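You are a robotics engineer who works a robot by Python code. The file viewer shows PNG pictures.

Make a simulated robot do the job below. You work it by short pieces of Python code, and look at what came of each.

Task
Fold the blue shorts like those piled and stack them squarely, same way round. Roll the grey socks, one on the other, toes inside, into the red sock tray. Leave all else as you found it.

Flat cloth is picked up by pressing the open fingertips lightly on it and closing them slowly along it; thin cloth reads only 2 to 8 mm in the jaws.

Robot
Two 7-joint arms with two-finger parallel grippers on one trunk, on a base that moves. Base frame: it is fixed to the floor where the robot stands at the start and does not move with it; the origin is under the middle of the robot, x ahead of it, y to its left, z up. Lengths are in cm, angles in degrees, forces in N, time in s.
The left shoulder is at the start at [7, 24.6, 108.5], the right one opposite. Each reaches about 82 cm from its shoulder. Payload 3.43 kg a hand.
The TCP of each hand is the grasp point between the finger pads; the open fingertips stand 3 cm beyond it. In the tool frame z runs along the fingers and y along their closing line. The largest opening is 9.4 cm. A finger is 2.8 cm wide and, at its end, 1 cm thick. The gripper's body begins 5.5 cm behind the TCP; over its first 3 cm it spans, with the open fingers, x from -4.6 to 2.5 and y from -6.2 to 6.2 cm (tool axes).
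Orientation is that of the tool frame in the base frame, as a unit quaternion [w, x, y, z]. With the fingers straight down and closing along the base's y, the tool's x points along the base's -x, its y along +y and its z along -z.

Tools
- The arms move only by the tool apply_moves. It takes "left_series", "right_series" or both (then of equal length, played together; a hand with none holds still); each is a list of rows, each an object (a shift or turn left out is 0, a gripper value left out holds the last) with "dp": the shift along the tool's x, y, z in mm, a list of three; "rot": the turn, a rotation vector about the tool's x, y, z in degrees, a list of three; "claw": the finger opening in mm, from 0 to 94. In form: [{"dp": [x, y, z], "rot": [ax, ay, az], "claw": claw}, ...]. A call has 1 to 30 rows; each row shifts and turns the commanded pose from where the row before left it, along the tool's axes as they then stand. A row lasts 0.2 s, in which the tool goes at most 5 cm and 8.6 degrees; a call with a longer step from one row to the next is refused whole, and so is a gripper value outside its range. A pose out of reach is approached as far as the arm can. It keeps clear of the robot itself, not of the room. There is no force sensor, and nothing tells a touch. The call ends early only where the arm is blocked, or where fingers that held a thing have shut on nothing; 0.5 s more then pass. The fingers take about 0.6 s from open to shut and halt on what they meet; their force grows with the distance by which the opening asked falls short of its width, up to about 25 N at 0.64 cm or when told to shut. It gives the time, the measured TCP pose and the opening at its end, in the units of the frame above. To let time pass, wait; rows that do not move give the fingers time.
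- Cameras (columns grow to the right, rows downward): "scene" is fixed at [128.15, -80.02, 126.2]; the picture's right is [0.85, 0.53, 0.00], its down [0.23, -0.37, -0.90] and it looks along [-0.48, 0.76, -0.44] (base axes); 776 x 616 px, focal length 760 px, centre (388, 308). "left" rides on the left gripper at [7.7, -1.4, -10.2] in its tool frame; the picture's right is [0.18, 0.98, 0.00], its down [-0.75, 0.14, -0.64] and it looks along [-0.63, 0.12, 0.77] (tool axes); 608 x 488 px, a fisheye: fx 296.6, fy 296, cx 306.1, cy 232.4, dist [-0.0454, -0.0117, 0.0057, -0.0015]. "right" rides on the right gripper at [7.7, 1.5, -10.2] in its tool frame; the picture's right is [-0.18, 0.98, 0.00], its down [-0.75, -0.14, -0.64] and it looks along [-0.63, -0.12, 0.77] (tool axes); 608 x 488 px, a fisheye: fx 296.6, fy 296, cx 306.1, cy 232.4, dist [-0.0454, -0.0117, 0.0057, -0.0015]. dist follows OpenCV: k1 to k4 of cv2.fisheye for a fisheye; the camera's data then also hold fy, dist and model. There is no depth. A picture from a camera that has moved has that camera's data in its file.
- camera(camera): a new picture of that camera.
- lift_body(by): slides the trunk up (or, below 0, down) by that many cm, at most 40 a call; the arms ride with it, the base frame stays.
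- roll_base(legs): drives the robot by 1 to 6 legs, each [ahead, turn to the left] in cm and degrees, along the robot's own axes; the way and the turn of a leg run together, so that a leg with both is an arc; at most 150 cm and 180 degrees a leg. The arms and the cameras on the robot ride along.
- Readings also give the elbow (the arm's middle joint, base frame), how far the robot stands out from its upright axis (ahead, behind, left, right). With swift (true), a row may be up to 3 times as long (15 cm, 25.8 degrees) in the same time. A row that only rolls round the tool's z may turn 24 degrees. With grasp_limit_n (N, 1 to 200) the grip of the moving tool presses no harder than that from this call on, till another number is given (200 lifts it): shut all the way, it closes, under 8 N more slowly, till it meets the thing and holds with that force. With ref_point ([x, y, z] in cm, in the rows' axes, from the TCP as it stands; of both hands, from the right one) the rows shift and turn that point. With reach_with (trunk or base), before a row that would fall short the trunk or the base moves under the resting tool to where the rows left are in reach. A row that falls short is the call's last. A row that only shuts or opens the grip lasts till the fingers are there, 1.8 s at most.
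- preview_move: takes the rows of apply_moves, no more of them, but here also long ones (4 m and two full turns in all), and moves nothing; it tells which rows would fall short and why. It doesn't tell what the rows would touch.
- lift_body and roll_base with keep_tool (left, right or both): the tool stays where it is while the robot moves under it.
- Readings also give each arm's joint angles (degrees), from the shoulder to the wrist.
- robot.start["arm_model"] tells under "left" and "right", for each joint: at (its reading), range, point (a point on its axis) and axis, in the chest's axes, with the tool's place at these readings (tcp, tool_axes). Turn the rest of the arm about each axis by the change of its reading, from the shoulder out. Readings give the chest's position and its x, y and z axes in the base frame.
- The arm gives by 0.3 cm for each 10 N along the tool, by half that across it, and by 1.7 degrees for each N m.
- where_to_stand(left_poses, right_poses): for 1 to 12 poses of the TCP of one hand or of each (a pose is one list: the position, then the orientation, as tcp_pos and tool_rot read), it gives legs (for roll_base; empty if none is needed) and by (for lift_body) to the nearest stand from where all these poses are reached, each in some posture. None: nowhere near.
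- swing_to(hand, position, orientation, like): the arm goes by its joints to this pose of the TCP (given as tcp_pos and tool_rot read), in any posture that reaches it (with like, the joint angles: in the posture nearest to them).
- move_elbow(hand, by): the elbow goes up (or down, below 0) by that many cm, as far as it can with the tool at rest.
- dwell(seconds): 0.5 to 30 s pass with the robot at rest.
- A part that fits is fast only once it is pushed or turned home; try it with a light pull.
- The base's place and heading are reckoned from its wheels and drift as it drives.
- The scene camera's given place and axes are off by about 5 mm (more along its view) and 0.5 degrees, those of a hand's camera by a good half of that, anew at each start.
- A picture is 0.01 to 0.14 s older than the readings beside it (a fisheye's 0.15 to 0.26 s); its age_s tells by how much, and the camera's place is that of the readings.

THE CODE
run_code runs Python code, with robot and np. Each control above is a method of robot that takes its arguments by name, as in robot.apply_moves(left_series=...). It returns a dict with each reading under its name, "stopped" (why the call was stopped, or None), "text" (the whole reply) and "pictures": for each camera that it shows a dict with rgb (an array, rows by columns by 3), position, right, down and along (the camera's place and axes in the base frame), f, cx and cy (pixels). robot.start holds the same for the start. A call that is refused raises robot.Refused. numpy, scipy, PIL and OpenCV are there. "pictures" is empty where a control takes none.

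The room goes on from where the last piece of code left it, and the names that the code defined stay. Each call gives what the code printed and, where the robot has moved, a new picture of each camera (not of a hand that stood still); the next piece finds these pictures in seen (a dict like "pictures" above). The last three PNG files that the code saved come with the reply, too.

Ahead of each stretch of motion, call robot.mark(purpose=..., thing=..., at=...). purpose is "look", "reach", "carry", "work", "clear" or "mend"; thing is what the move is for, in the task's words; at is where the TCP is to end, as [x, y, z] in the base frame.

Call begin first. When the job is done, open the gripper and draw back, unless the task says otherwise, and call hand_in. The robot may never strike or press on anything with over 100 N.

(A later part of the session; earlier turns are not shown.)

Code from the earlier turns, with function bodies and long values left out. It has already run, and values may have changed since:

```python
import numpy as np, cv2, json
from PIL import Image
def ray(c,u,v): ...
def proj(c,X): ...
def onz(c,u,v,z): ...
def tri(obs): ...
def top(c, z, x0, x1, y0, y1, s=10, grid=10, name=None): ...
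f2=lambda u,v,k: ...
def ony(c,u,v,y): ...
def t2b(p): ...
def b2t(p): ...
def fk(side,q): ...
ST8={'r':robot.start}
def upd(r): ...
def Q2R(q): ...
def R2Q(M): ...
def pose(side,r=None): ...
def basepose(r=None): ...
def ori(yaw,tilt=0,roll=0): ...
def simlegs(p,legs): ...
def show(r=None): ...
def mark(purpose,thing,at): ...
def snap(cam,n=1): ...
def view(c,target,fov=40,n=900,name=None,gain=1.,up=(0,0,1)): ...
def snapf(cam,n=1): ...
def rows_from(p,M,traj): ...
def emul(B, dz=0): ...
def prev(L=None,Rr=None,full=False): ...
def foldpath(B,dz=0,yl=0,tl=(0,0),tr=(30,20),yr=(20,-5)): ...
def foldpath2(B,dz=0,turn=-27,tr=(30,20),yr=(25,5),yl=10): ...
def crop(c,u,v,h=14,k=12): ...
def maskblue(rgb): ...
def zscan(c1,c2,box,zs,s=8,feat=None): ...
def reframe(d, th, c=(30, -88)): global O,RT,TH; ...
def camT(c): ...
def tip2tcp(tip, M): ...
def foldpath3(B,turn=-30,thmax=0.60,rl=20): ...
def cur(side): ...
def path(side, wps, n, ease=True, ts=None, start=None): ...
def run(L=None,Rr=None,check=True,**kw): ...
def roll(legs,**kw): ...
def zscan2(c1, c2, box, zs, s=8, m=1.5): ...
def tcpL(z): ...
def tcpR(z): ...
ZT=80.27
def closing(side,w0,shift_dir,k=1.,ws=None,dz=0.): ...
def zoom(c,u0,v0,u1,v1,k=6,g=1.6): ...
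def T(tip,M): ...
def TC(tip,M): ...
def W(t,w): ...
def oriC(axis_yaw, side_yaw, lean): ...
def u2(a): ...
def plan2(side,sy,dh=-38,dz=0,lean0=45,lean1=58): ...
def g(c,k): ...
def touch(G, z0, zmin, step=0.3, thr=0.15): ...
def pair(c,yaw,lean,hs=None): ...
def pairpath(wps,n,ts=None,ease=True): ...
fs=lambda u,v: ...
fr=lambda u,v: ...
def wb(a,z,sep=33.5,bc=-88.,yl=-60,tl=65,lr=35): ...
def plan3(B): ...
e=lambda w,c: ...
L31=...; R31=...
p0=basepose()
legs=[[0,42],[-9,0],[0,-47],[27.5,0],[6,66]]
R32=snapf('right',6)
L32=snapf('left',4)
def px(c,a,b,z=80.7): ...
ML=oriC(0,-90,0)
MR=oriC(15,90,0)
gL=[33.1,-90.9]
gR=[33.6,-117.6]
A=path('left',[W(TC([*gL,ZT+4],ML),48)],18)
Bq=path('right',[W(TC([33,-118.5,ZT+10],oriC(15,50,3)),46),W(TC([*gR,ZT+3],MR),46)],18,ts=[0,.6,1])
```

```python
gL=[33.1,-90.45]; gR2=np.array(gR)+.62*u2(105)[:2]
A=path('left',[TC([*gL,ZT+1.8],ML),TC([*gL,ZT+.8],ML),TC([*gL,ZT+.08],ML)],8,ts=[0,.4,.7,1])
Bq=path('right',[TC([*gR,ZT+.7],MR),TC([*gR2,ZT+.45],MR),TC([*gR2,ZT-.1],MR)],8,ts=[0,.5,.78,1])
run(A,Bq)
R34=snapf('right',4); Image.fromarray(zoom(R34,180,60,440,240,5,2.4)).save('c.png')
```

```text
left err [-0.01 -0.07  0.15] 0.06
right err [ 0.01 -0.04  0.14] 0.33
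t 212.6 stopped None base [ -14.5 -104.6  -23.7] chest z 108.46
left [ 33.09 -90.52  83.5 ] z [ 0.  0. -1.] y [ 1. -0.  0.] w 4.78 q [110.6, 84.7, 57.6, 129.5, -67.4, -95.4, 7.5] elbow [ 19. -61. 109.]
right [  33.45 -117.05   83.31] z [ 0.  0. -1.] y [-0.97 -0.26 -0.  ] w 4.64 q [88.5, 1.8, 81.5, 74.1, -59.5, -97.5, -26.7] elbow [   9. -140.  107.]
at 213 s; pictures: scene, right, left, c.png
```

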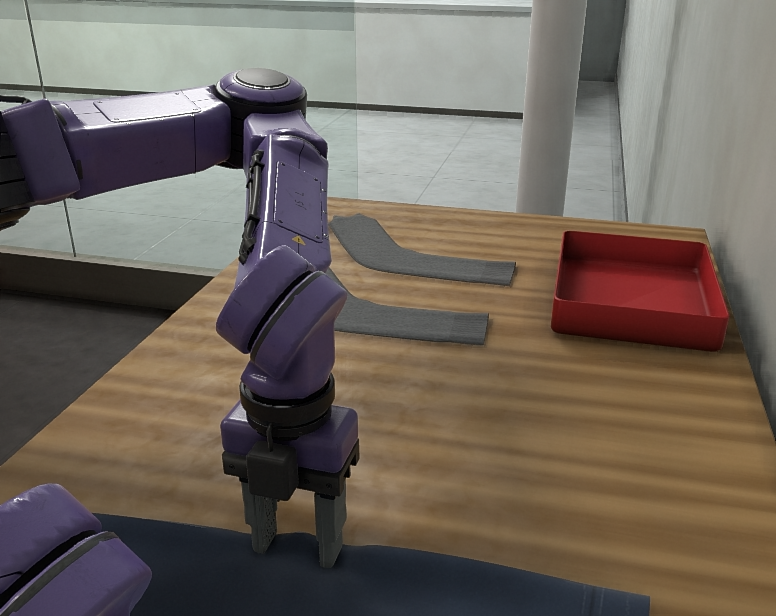

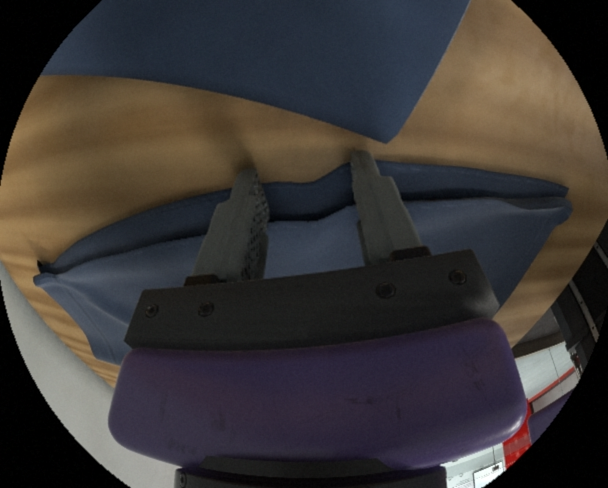

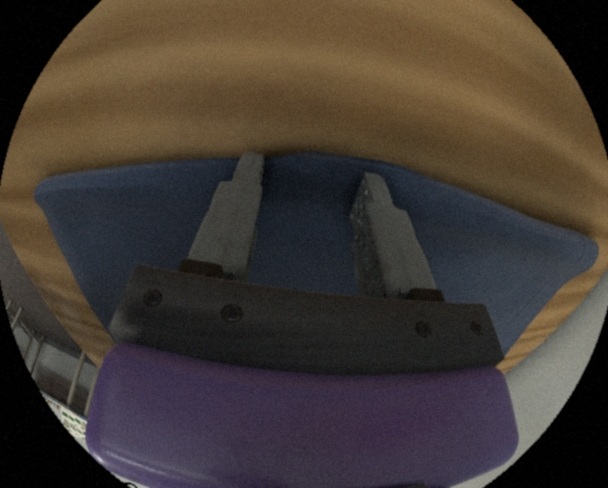

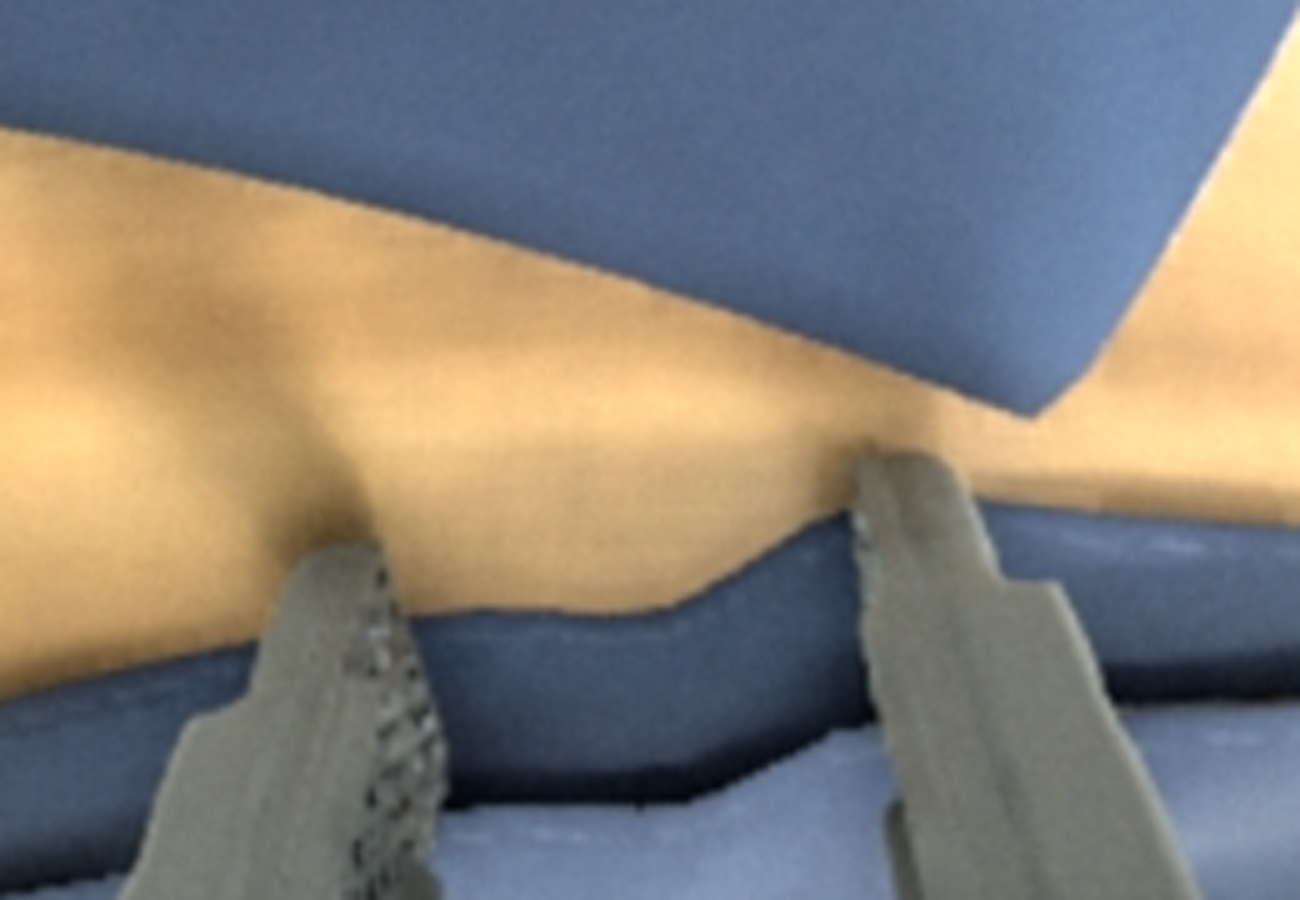

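```python
mark('work','blue shorts',cur('left')[0])
ws_=[41,36,31,26,21,16,11,0,0,0]
r=run(closing('left',48,[0,0,0],ws=ws_),closing('right',46,[0,0,0],ws=ws_),check=False)
R35=snapf('right',4)
if r['right_width']>.25:
    pl,_=cur('left'); pr,_=cur('right')
    mark('carry','blue shorts',pl+[0,0,6])
    run(path('left',[(pl+[0,0,5.8],ML,None)],7),path('right',[(pr+[0,0,6],oriC(6,90,0),None)],7))
R36=snapf('right',4); L36=snapf('left',4)
Image.fromarray(np.vstack([zoom(R35,180,60,440,240,4,2.4),zoom(R36,180,60,440,240,4,2.4)])).save('c.png')
```

```text
left err [ 0.   -0.    0.12] 0.3
right err [-0.01  0.05  0.15] 0.37
t 216.6 stopped None base [ -14.5 -104.6  -23.7] chest z 108.45
left [ 33.1  -90.45  83.47] z [ 0. -0. -1.] y [1. 0. 0.] w 1.2 q [110.7, 84.9, 57.5, 129.6, -67.6, -95.2, 7.6] elbow [ 18. -61. 109.]
right [  33.43 -116.95   83.32] z [ 0.    0.01 -1.  ] y [-0.97 -0.26 -0.  ] w 0.45 q [88.6, 1.8, 81.4, 74.1, -59.3, -97.2, -27.0] elbow [   9. -140.  107.]
left err [ 0.08  0.03 -0.1 ] 0.25
right err [ 0.04 -0.02 -0.04] 0.26
t 218.8 stopped None base [ -14.5 -104.6  -23.7] chest z 108.51
left [ 33.18 -90.42  89.05] z [-0. -0. -1.] y [ 1.  0. -0.] w 1.18 q [117.2, 86.3, 61.5, 130.7, -55.8, -106.4, 12.0] elbow [ 18. -61. 109.]
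right [  33.48 -117.02   89.13] z [ 0.  0. -1.] y [-0.99 -0.11 -0.  ] w 0.44 q [95.0, 2.4, 83.4, 75.5, -51.6, -102.5, -15.7] elbow [   9. -140.  111.]
at 219 s; pictures: scene, right, left, c.png
```

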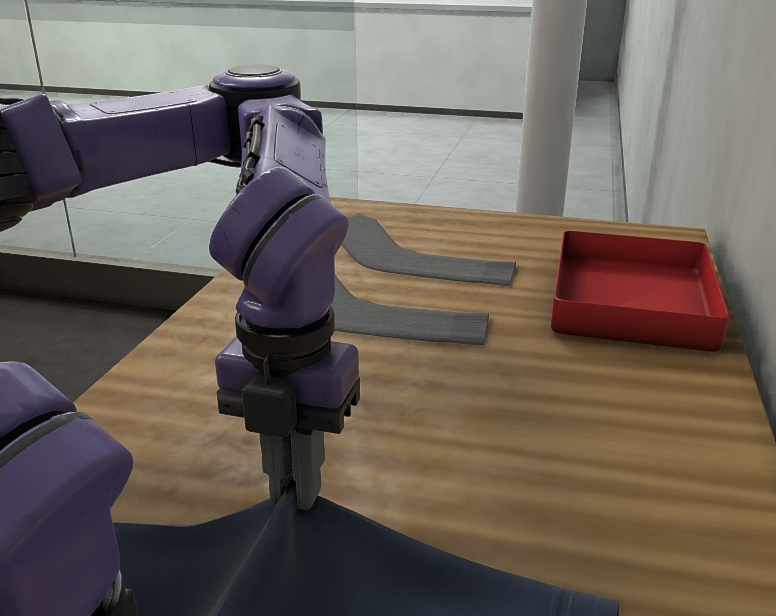

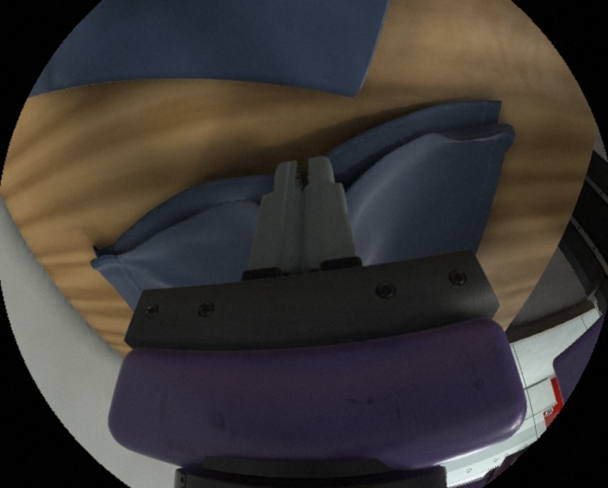

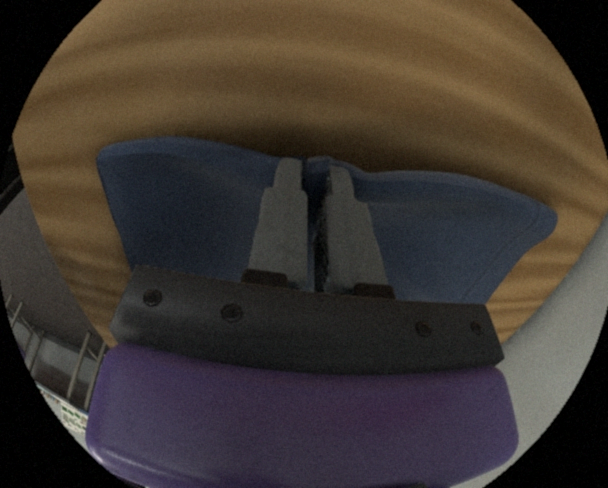

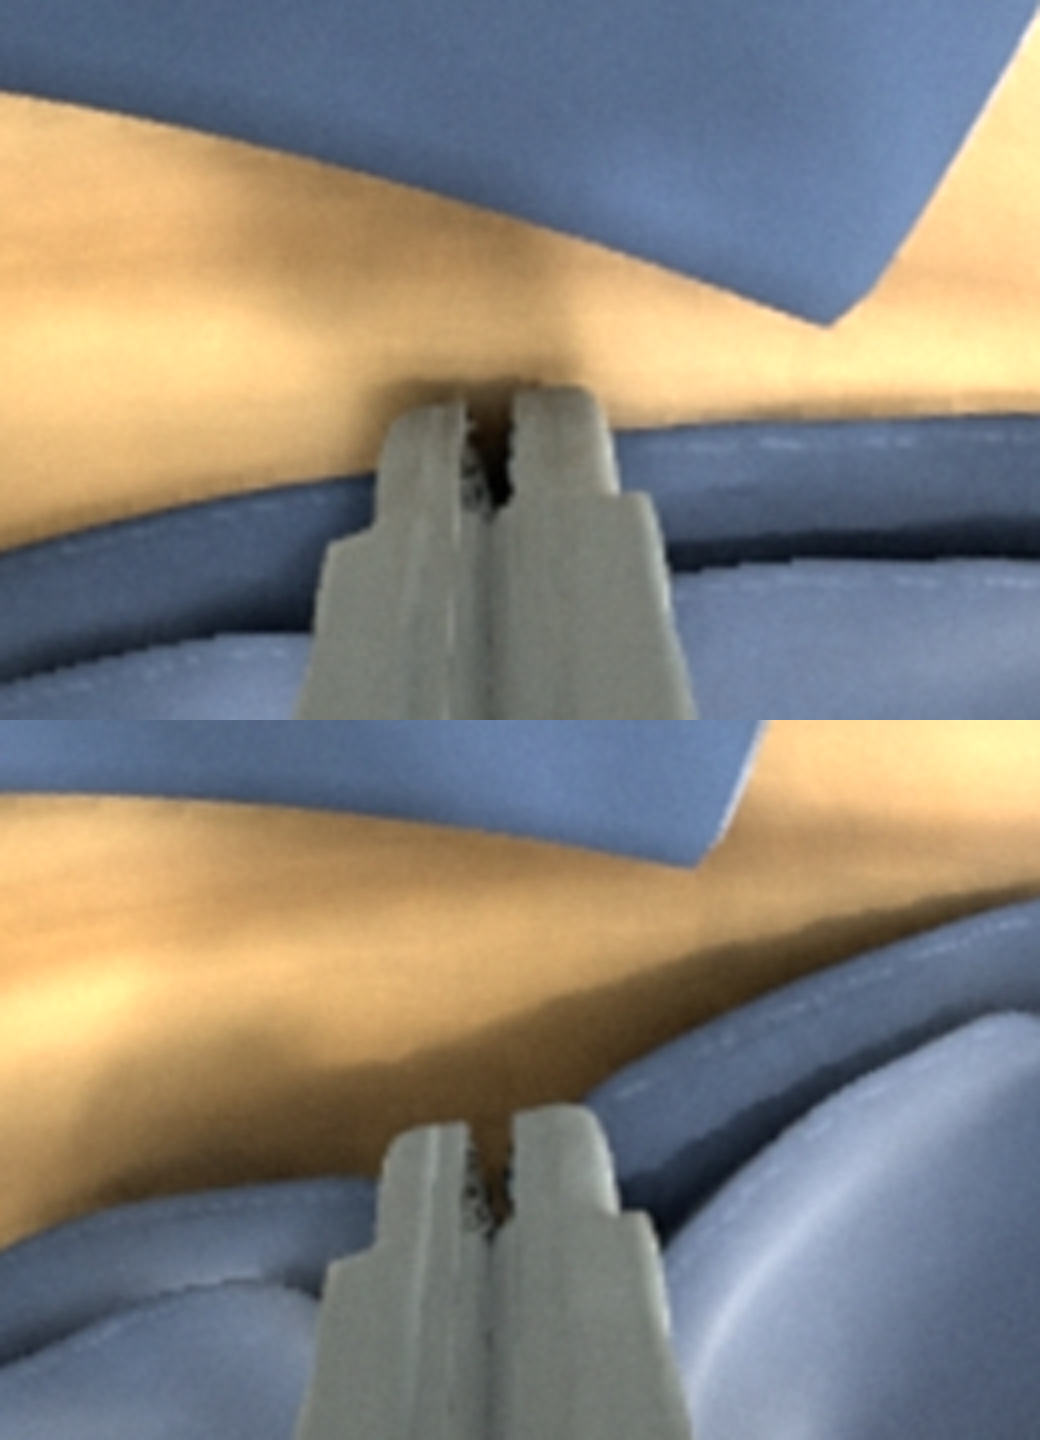

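```python
pl,_=cur('left'); pr,_=cur('right'); c0=(pl+pr)/2; HS=np.linalg.norm((pl-pr)[:2])/2; yaw0=np.degrees(np.arctan2(*(pl-pr)[[1,0]]))-90; print(c0,HS,yaw0)
A,Bq=pairpath([([c0[0]+.6,c0[1],ZT+15],yaw0,2),([c0[0]+3,c0[1],ZT+23],yaw0,9),([c0[0]+5,c0[1],ZT+30],yaw0,16)],18)
mark('carry','blue shorts',A[-1][0])
run(A,Bq)
S37=snapf('scene',1); R37=snapf('right',2); L37=snapf('left',2)
Image.fromarray(zoom(S37,0,100,560,616,2.3,3)).save('c.png')
```

```text
[  33.2697661  -103.72556299   89.16      ] 13.276648422363495 0.7326507095952763
left err [ 0.01 -0.   -0.06] 0.25
right err [ 0.03  0.05 -0.06] 0.13
t 222.9 stopped None base [ -14.5 -104.6  -23.7] chest z 108.4
left [ 37.29 -90.46 113.09] z [ 0.27  0.01 -0.96] y [0.96 0.02 0.27] w 1.18 q [139.1, 73.9, 77.4, 116.0, -23.3, -140.1, 29.9] elbow [ 20. -63. 116.]
right [  37.64 -116.96  113.09] z [ 0.28  0.   -0.96] y [-0.96 -0.01 -0.28] w 0.42 q [117.4, -1.9, 93.0, 60.9, -40.2, -112.9, -12.7] elbow [   7. -137.  122.]
at 223 s; pictures: scene, right, left, c.png
```

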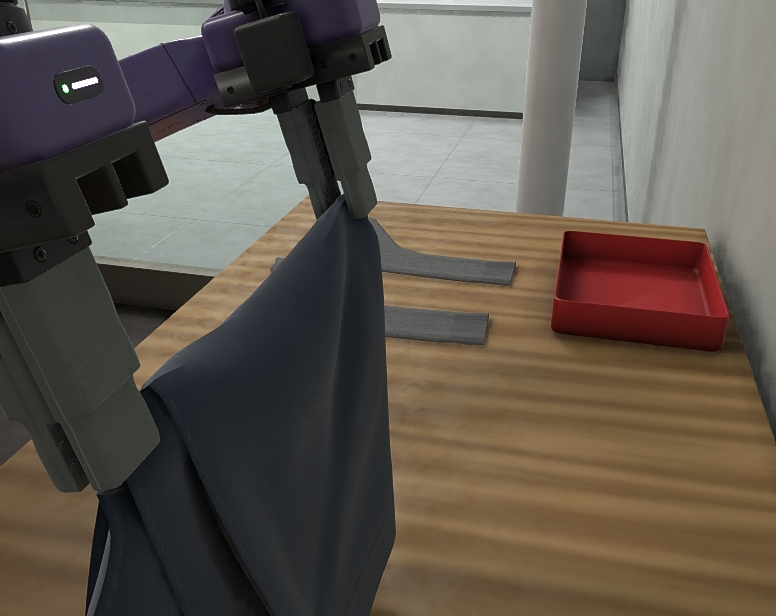

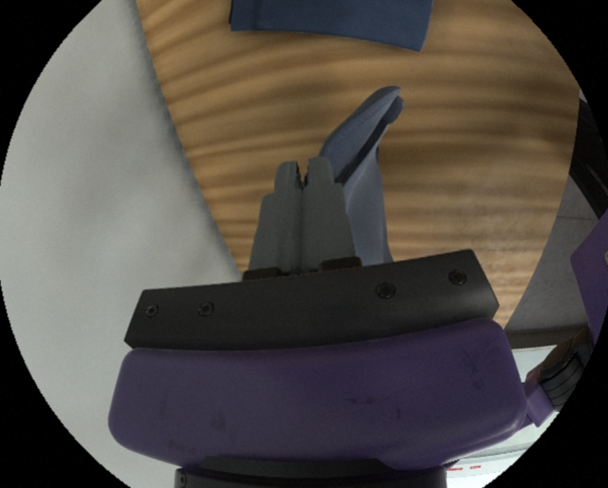

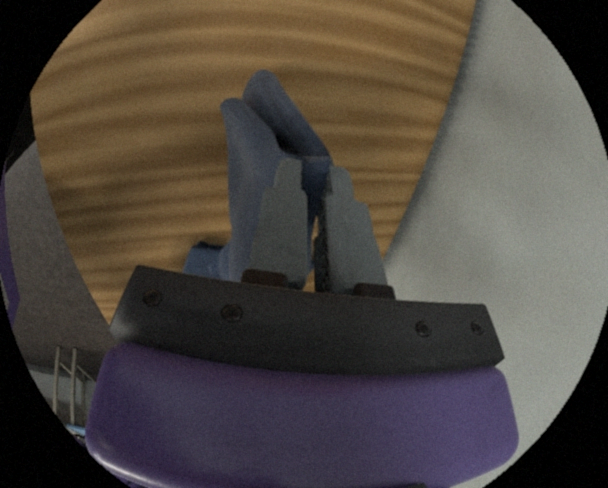

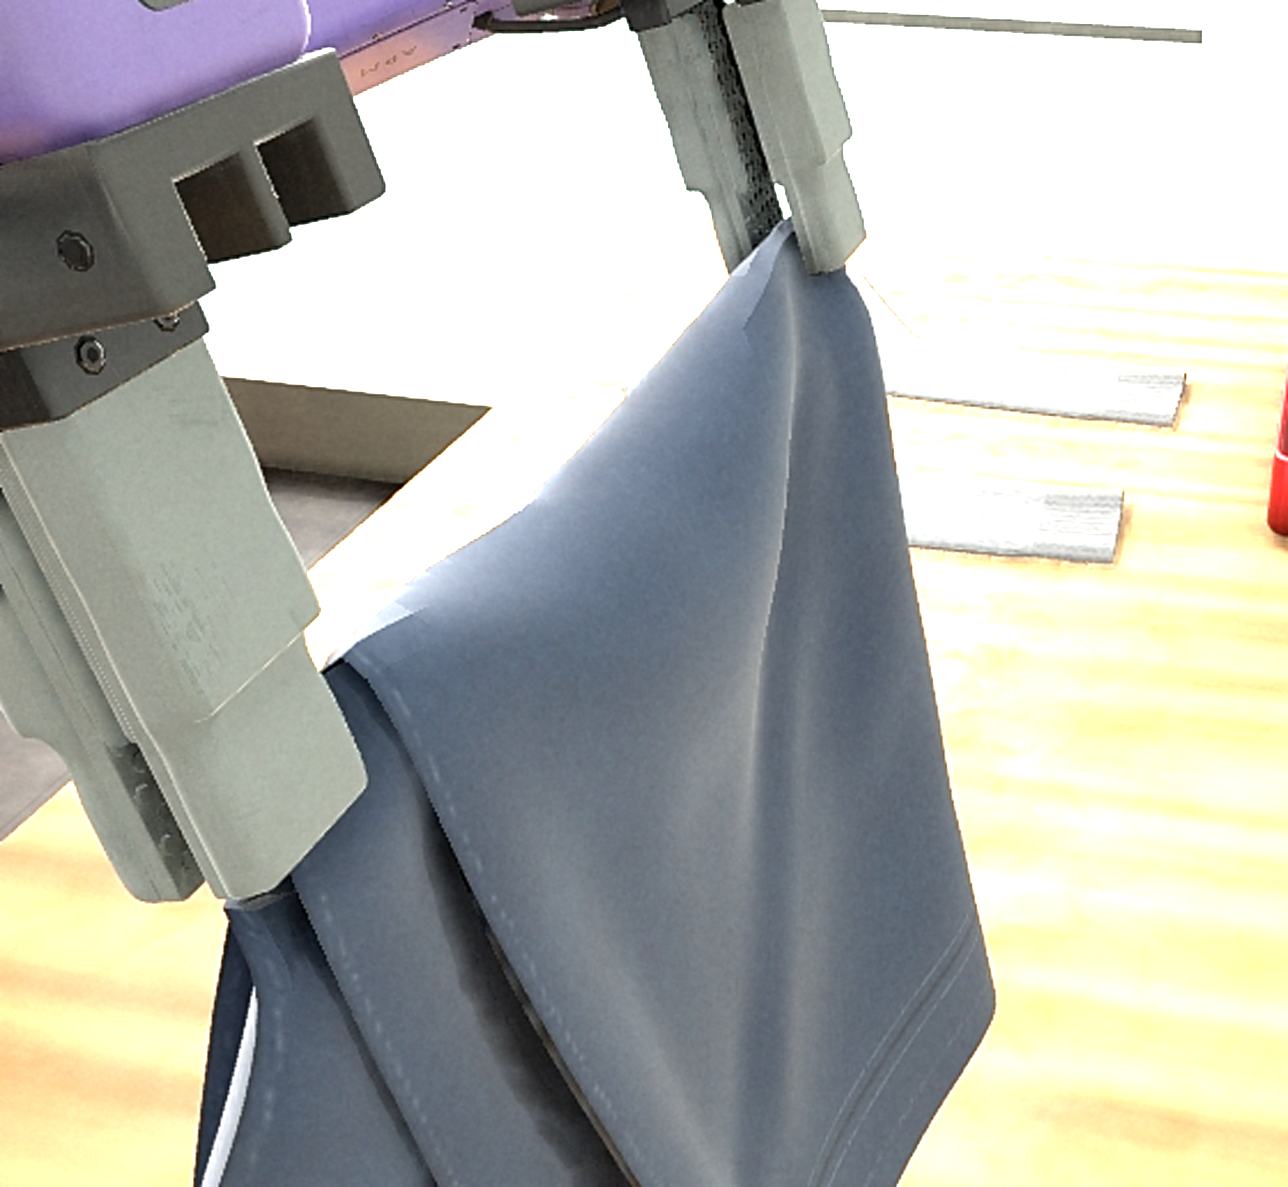

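```python
P0=np.array([30.2,-120.9,82.5]); PA=-15.2; U=u2(PA); V=-u2(PA+90)
def onp(s,h,lat=14.8): return P0+s*U+lat*V+[0,0,h]
HS+=.15
lay=[(onp(30,22.5),PA,57),(onp(26,19),PA,57),(onp(19.5,14.5),PA,56),(onp(12.5,8.7),PA,55),(onp(6.5,3.8),PA,55),(onp(2.6,1.9),PA,55)]
A,Bq=pairpath([([45,-121,111.3],-6,34),(onp(33,27.8),PA,57)],24)
ps=[pair(*w) for w in lay]
t=prev(A+[p[0] for p in ps],Bq+[p[1] for p in ps]); print(t)
if 'every row' in t:
    mark('carry','blue shorts',ps[-1][0][0]); run(A,Bq)
```

```text
every row is in reach
left err [ 0.   -0.02  0.03] 0.33
right err [0.03 0.01 0.03] 0.28
t 232.0 stopped None base [ -14.5 -104.6  -23.7] chest z 108.42
left [  59.26 -130.24  111.96] z [ 0.81 -0.22 -0.55] y [ 0.53 -0.14  0.84] w 0.68 q [106.2, 2.6, 85.3, 42.3, -100.6, -74.3, -12.4] elbow [ 27. -98. 116.]
right [  52.24 -156.12  111.96] z [ 0.81 -0.22 -0.55] y [-0.53  0.14 -0.84] w 0.39 q [100.7, 19.0, 97.3, 39.6, -90.2, -57.4, -59.1] elbow [   5. -147.  114.]
at 232 s; pictures: scene, right, left
```

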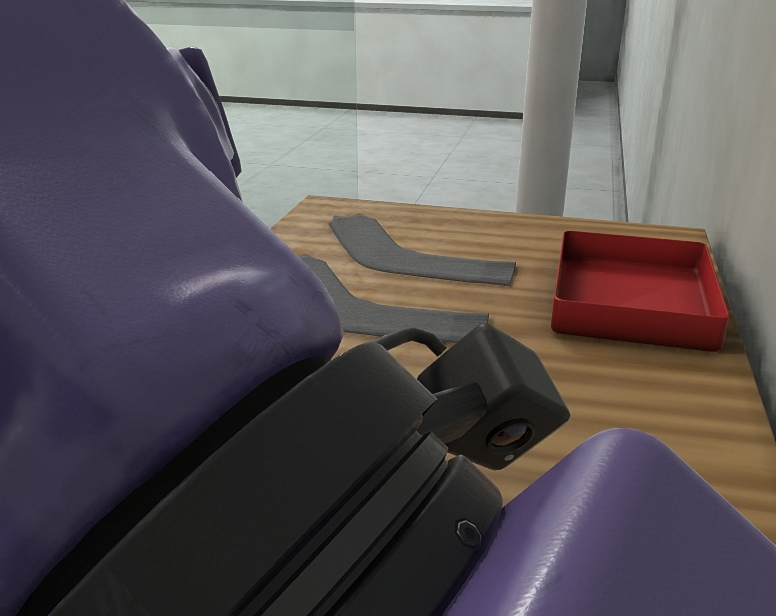

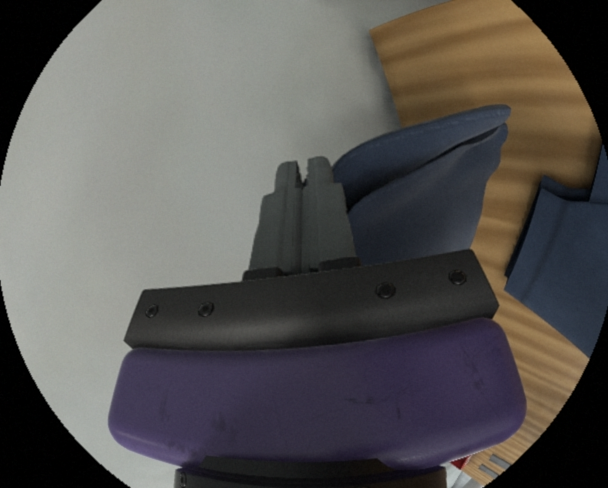

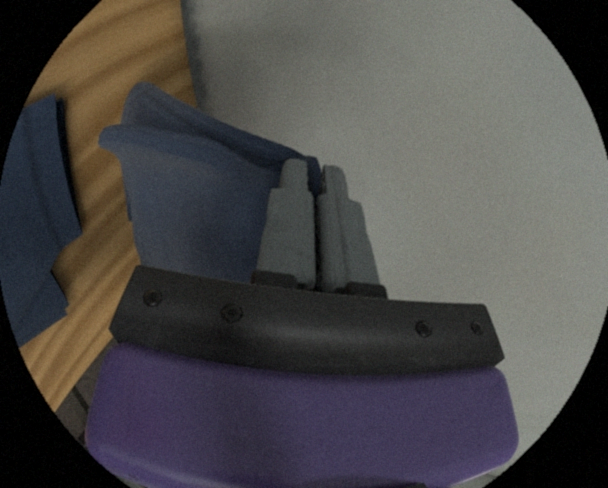

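```python
A,Bq=pairpath(lay,26)
run(A,Bq)
R38=snapf('right',4); L38=snapf('left',4)
top(g(R38,2),83.2,15,65,-165,-110,18,grid=5,name='tr.png');top(g(L38,2),83.2,15,65,-165,-110,18,grid=5,name='tl.png');
```

```text
left err [-0.01 -0.    0.05] 0.13
right err [ 0.03 -0.    0.13] 0.23
t 240.8 stopped None base [ -14.5 -104.6  -23.7] chest z 108.55
left [  29.97 -122.26   86.17] z [ 0.79 -0.22 -0.57] y [ 0.55 -0.15  0.82] w 0.64 q [94.7, 17.0, 66.5, 117.8, -109.7, -113.4, 66.3] elbow [ 30. -91. 110.]
right [  22.96 -148.18   86.25] z [ 0.79 -0.21 -0.57] y [-0.55  0.15 -0.82] w 0.39 q [76.4, 77.0, 82.1, 130.7, -146.9, -55.1, 0.5] elbow [ -21. -159.  106.]
at 241 s; pictures: scene, right, left, tr.png, tl.png
```

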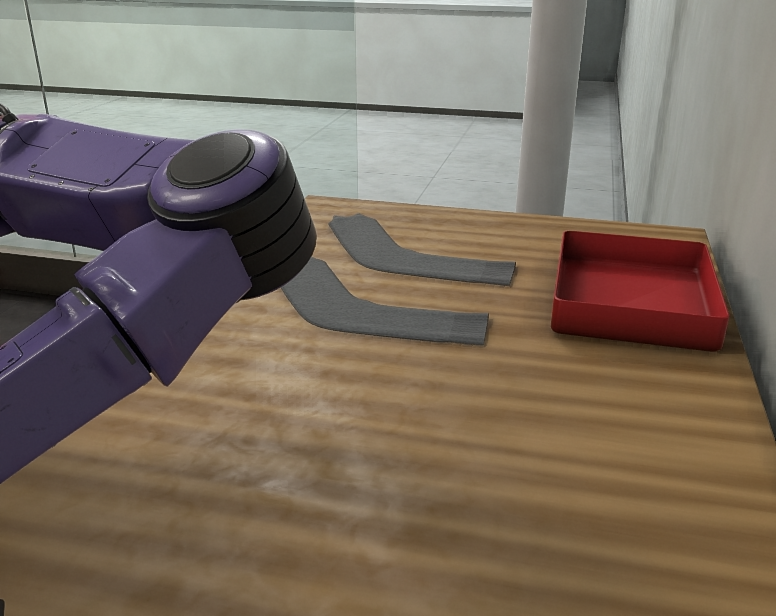

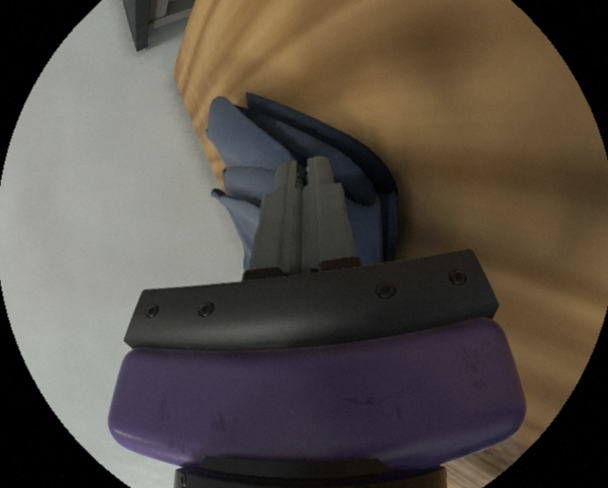

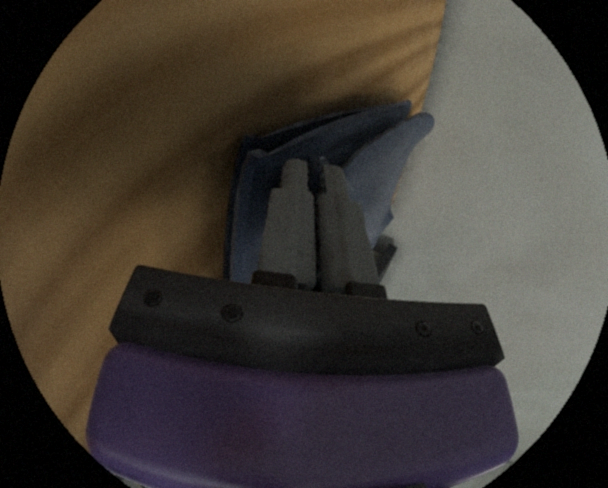

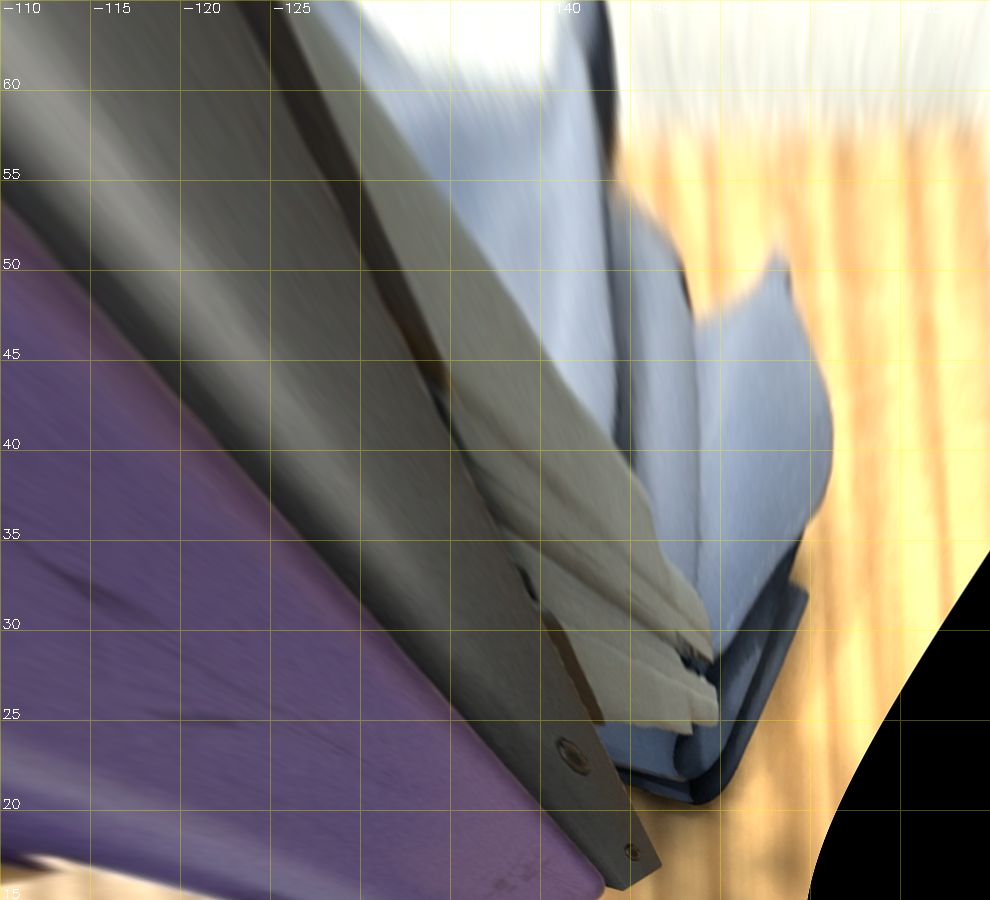

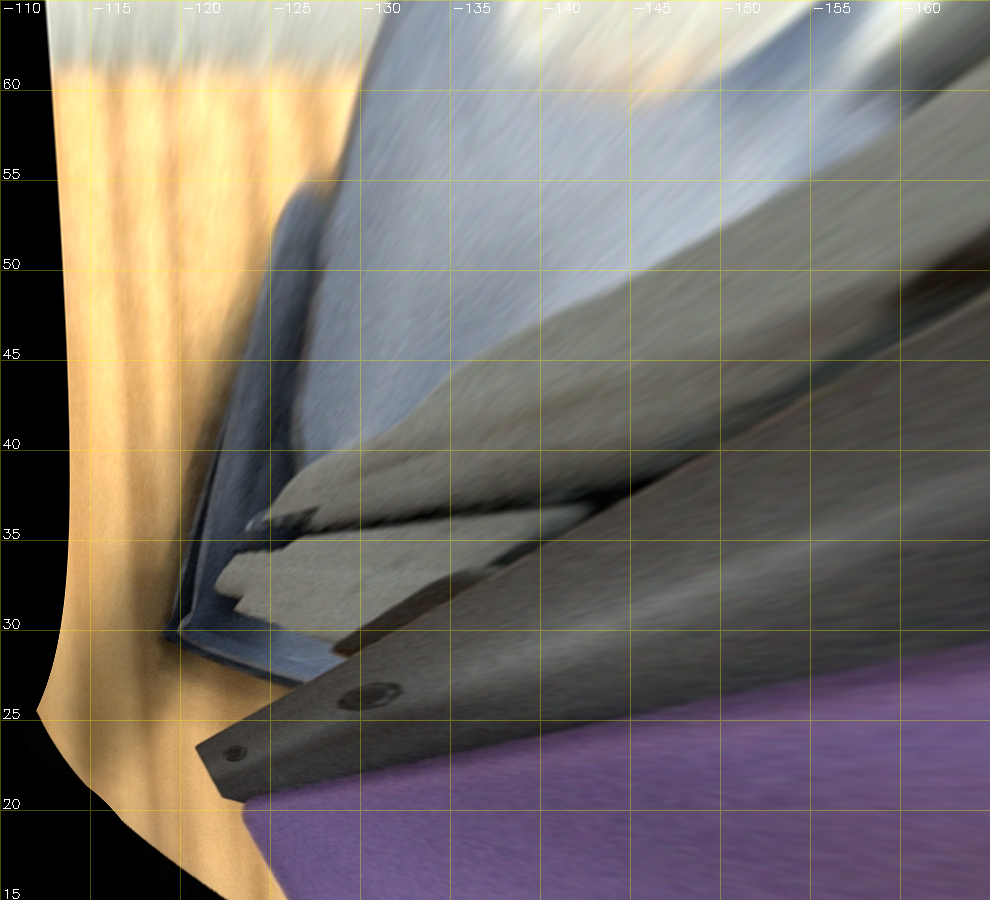

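```python
R38=snapf('right',8); L38=snapf('left',10)
view(g(R38,2.6),onp(10,1,24),75,1300,'v.png'); view(g(L38,3.2),onp(10,1,4),75,1300,'v2.png');
print(L38['position'],R38['position'])
```

```text
[  23.18796193 -112.4224594    90.88      ] [  12.14063978 -153.18485473   90.83      ]
at 241 s; pictures: v.png, v2.png
```

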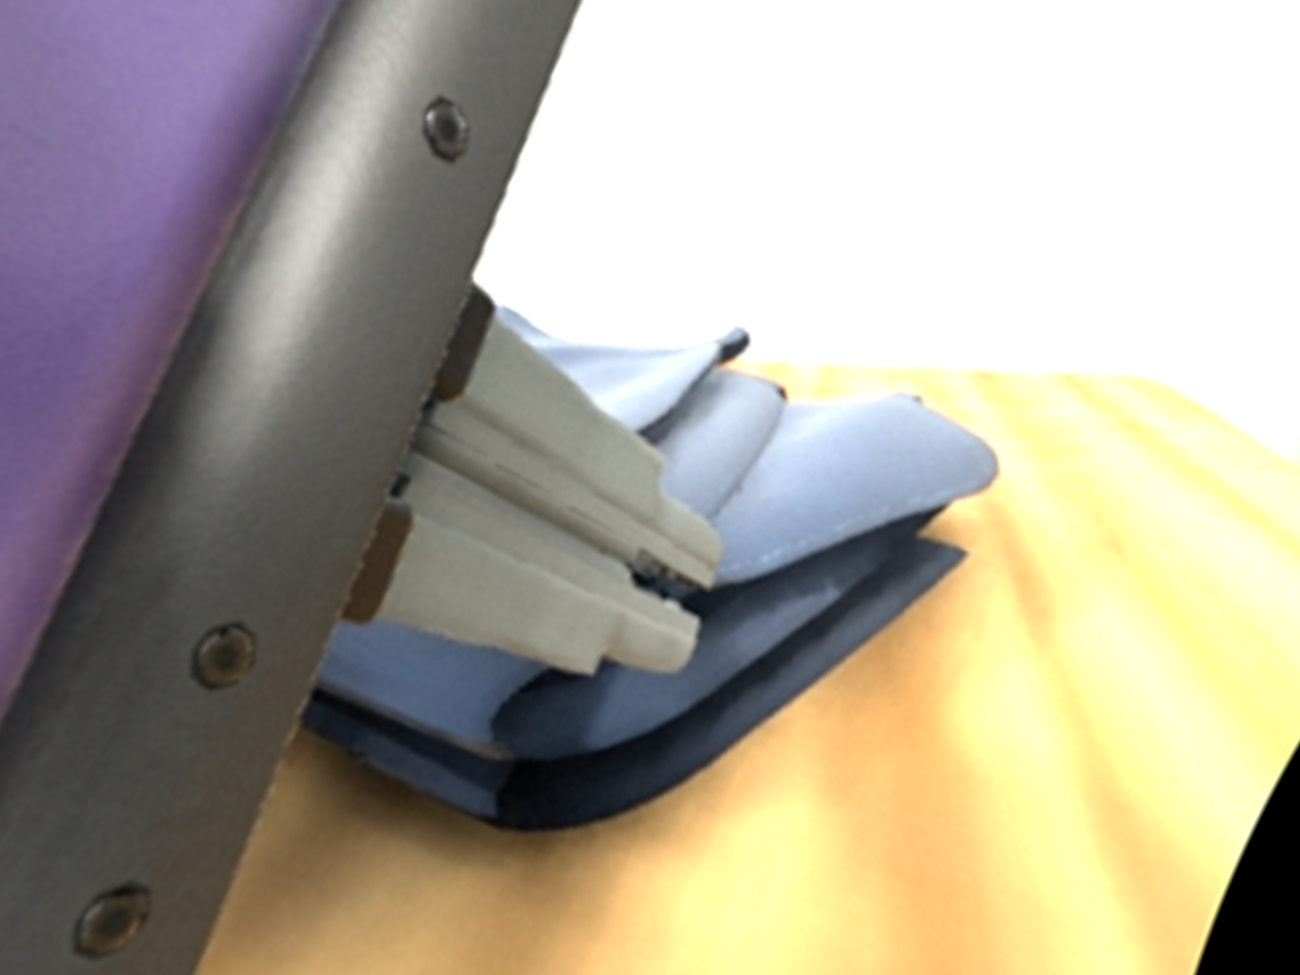

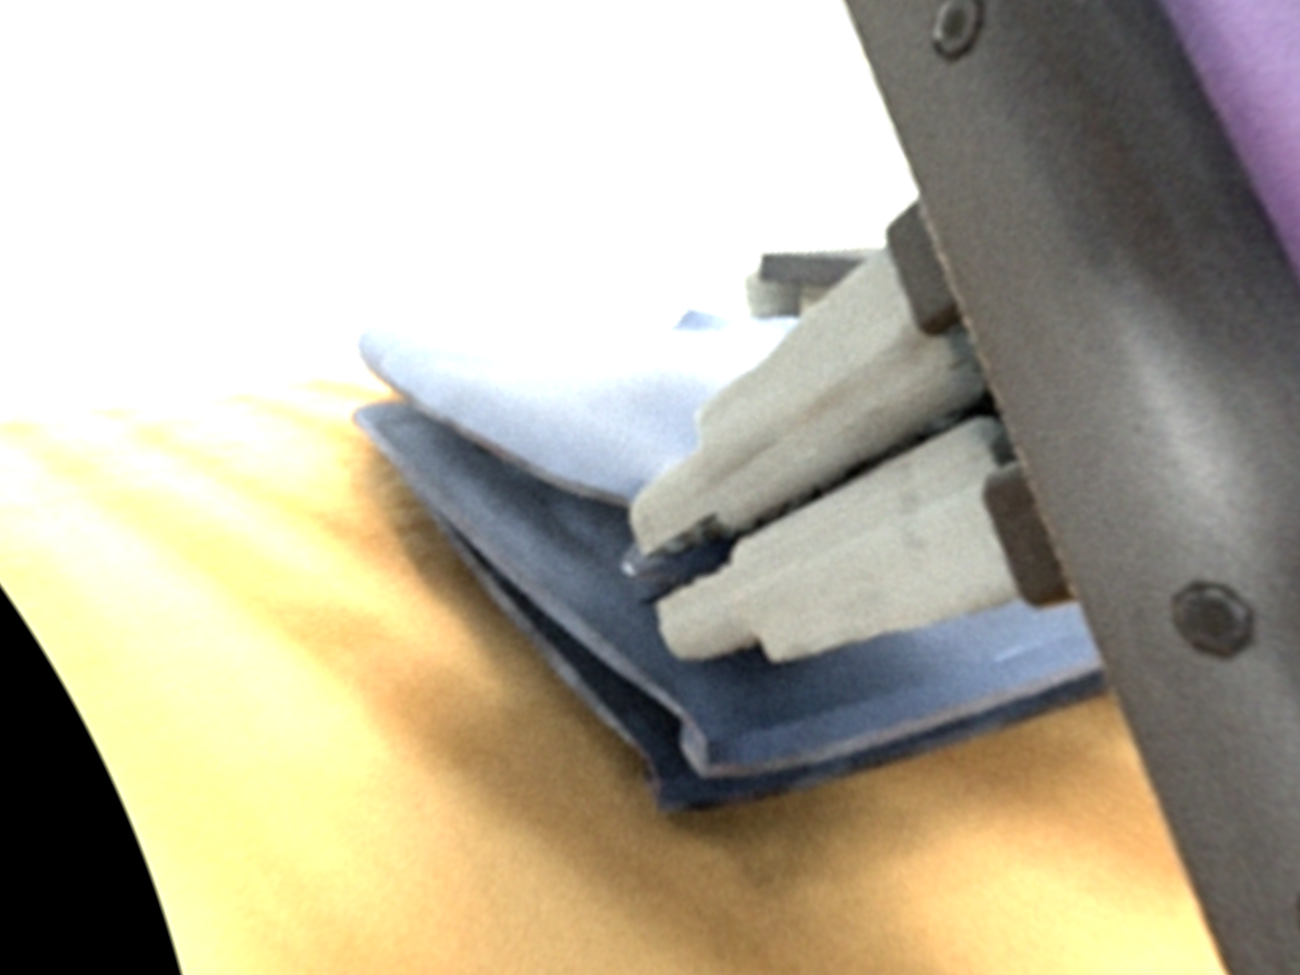

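```python
ST8['left_claw']=6.; ST8['right_claw']=4.
ps=[pair(onp(3.2,3.35),PA,54),pair(onp(-1.6,3.6),PA,50),pair(onp(-2.5,7),PA,38)]
A=path('left',[W(p[0],32) for p in ps]+[W(TC(onp(2,17,3),ori(-65,8)),40),W(TC(onp(5,22,6),ori(-30,10)),45)],26,ts=[0,.14,.32,.46,.78,1])
Bq=path('right',[W(p[1],32) for p in ps]+[W(TC(onp(2,17,29),ori(40,8)),40),W(TC(onp(5,22,28),ori(0,10)),45)],26,ts=[0,.14,.32,.46,.78,1])
mark('clear','blue shorts',A[-1][0])
if run(A,Bq):
    R39=snapf('right',8); L39=snapf('left',10)
    top(g(R39,2),83.5,15,65,-165,-110,20,grid=5,name='tr.png');top(g(L39,2),83.5,15,65,-165,-110,20,grid=5,name='tl.png')
```

```text
left err [-0.04  0.01  0.05] 0.28
right err [ 0.07 -0.01  0.06] 0.22
t 247.0 stopped None base [ -14.5 -104.6  -23.7] chest z 108.44
left [  32.96 -127.73  107.5 ] z [ 0.15 -0.09 -0.98] y [0.5  0.86 0.  ] w 4.45 q [116.8, 11.2, 84.7, 76.1, -37.2, -110.9, 94.3] elbow [ 27. -93. 121.]
right [  27.23 -149.25  107.51] z [ 0.18  0.   -0.98] y [-0.  1.  0.] w 4.39 q [116.6, 47.6, 82.4, 86.9, -37.6, -114.1, 53.3] elbow [  -8. -156.  118.]
at 247 s; pictures: scene, right, left, tr.png, tl.png
```

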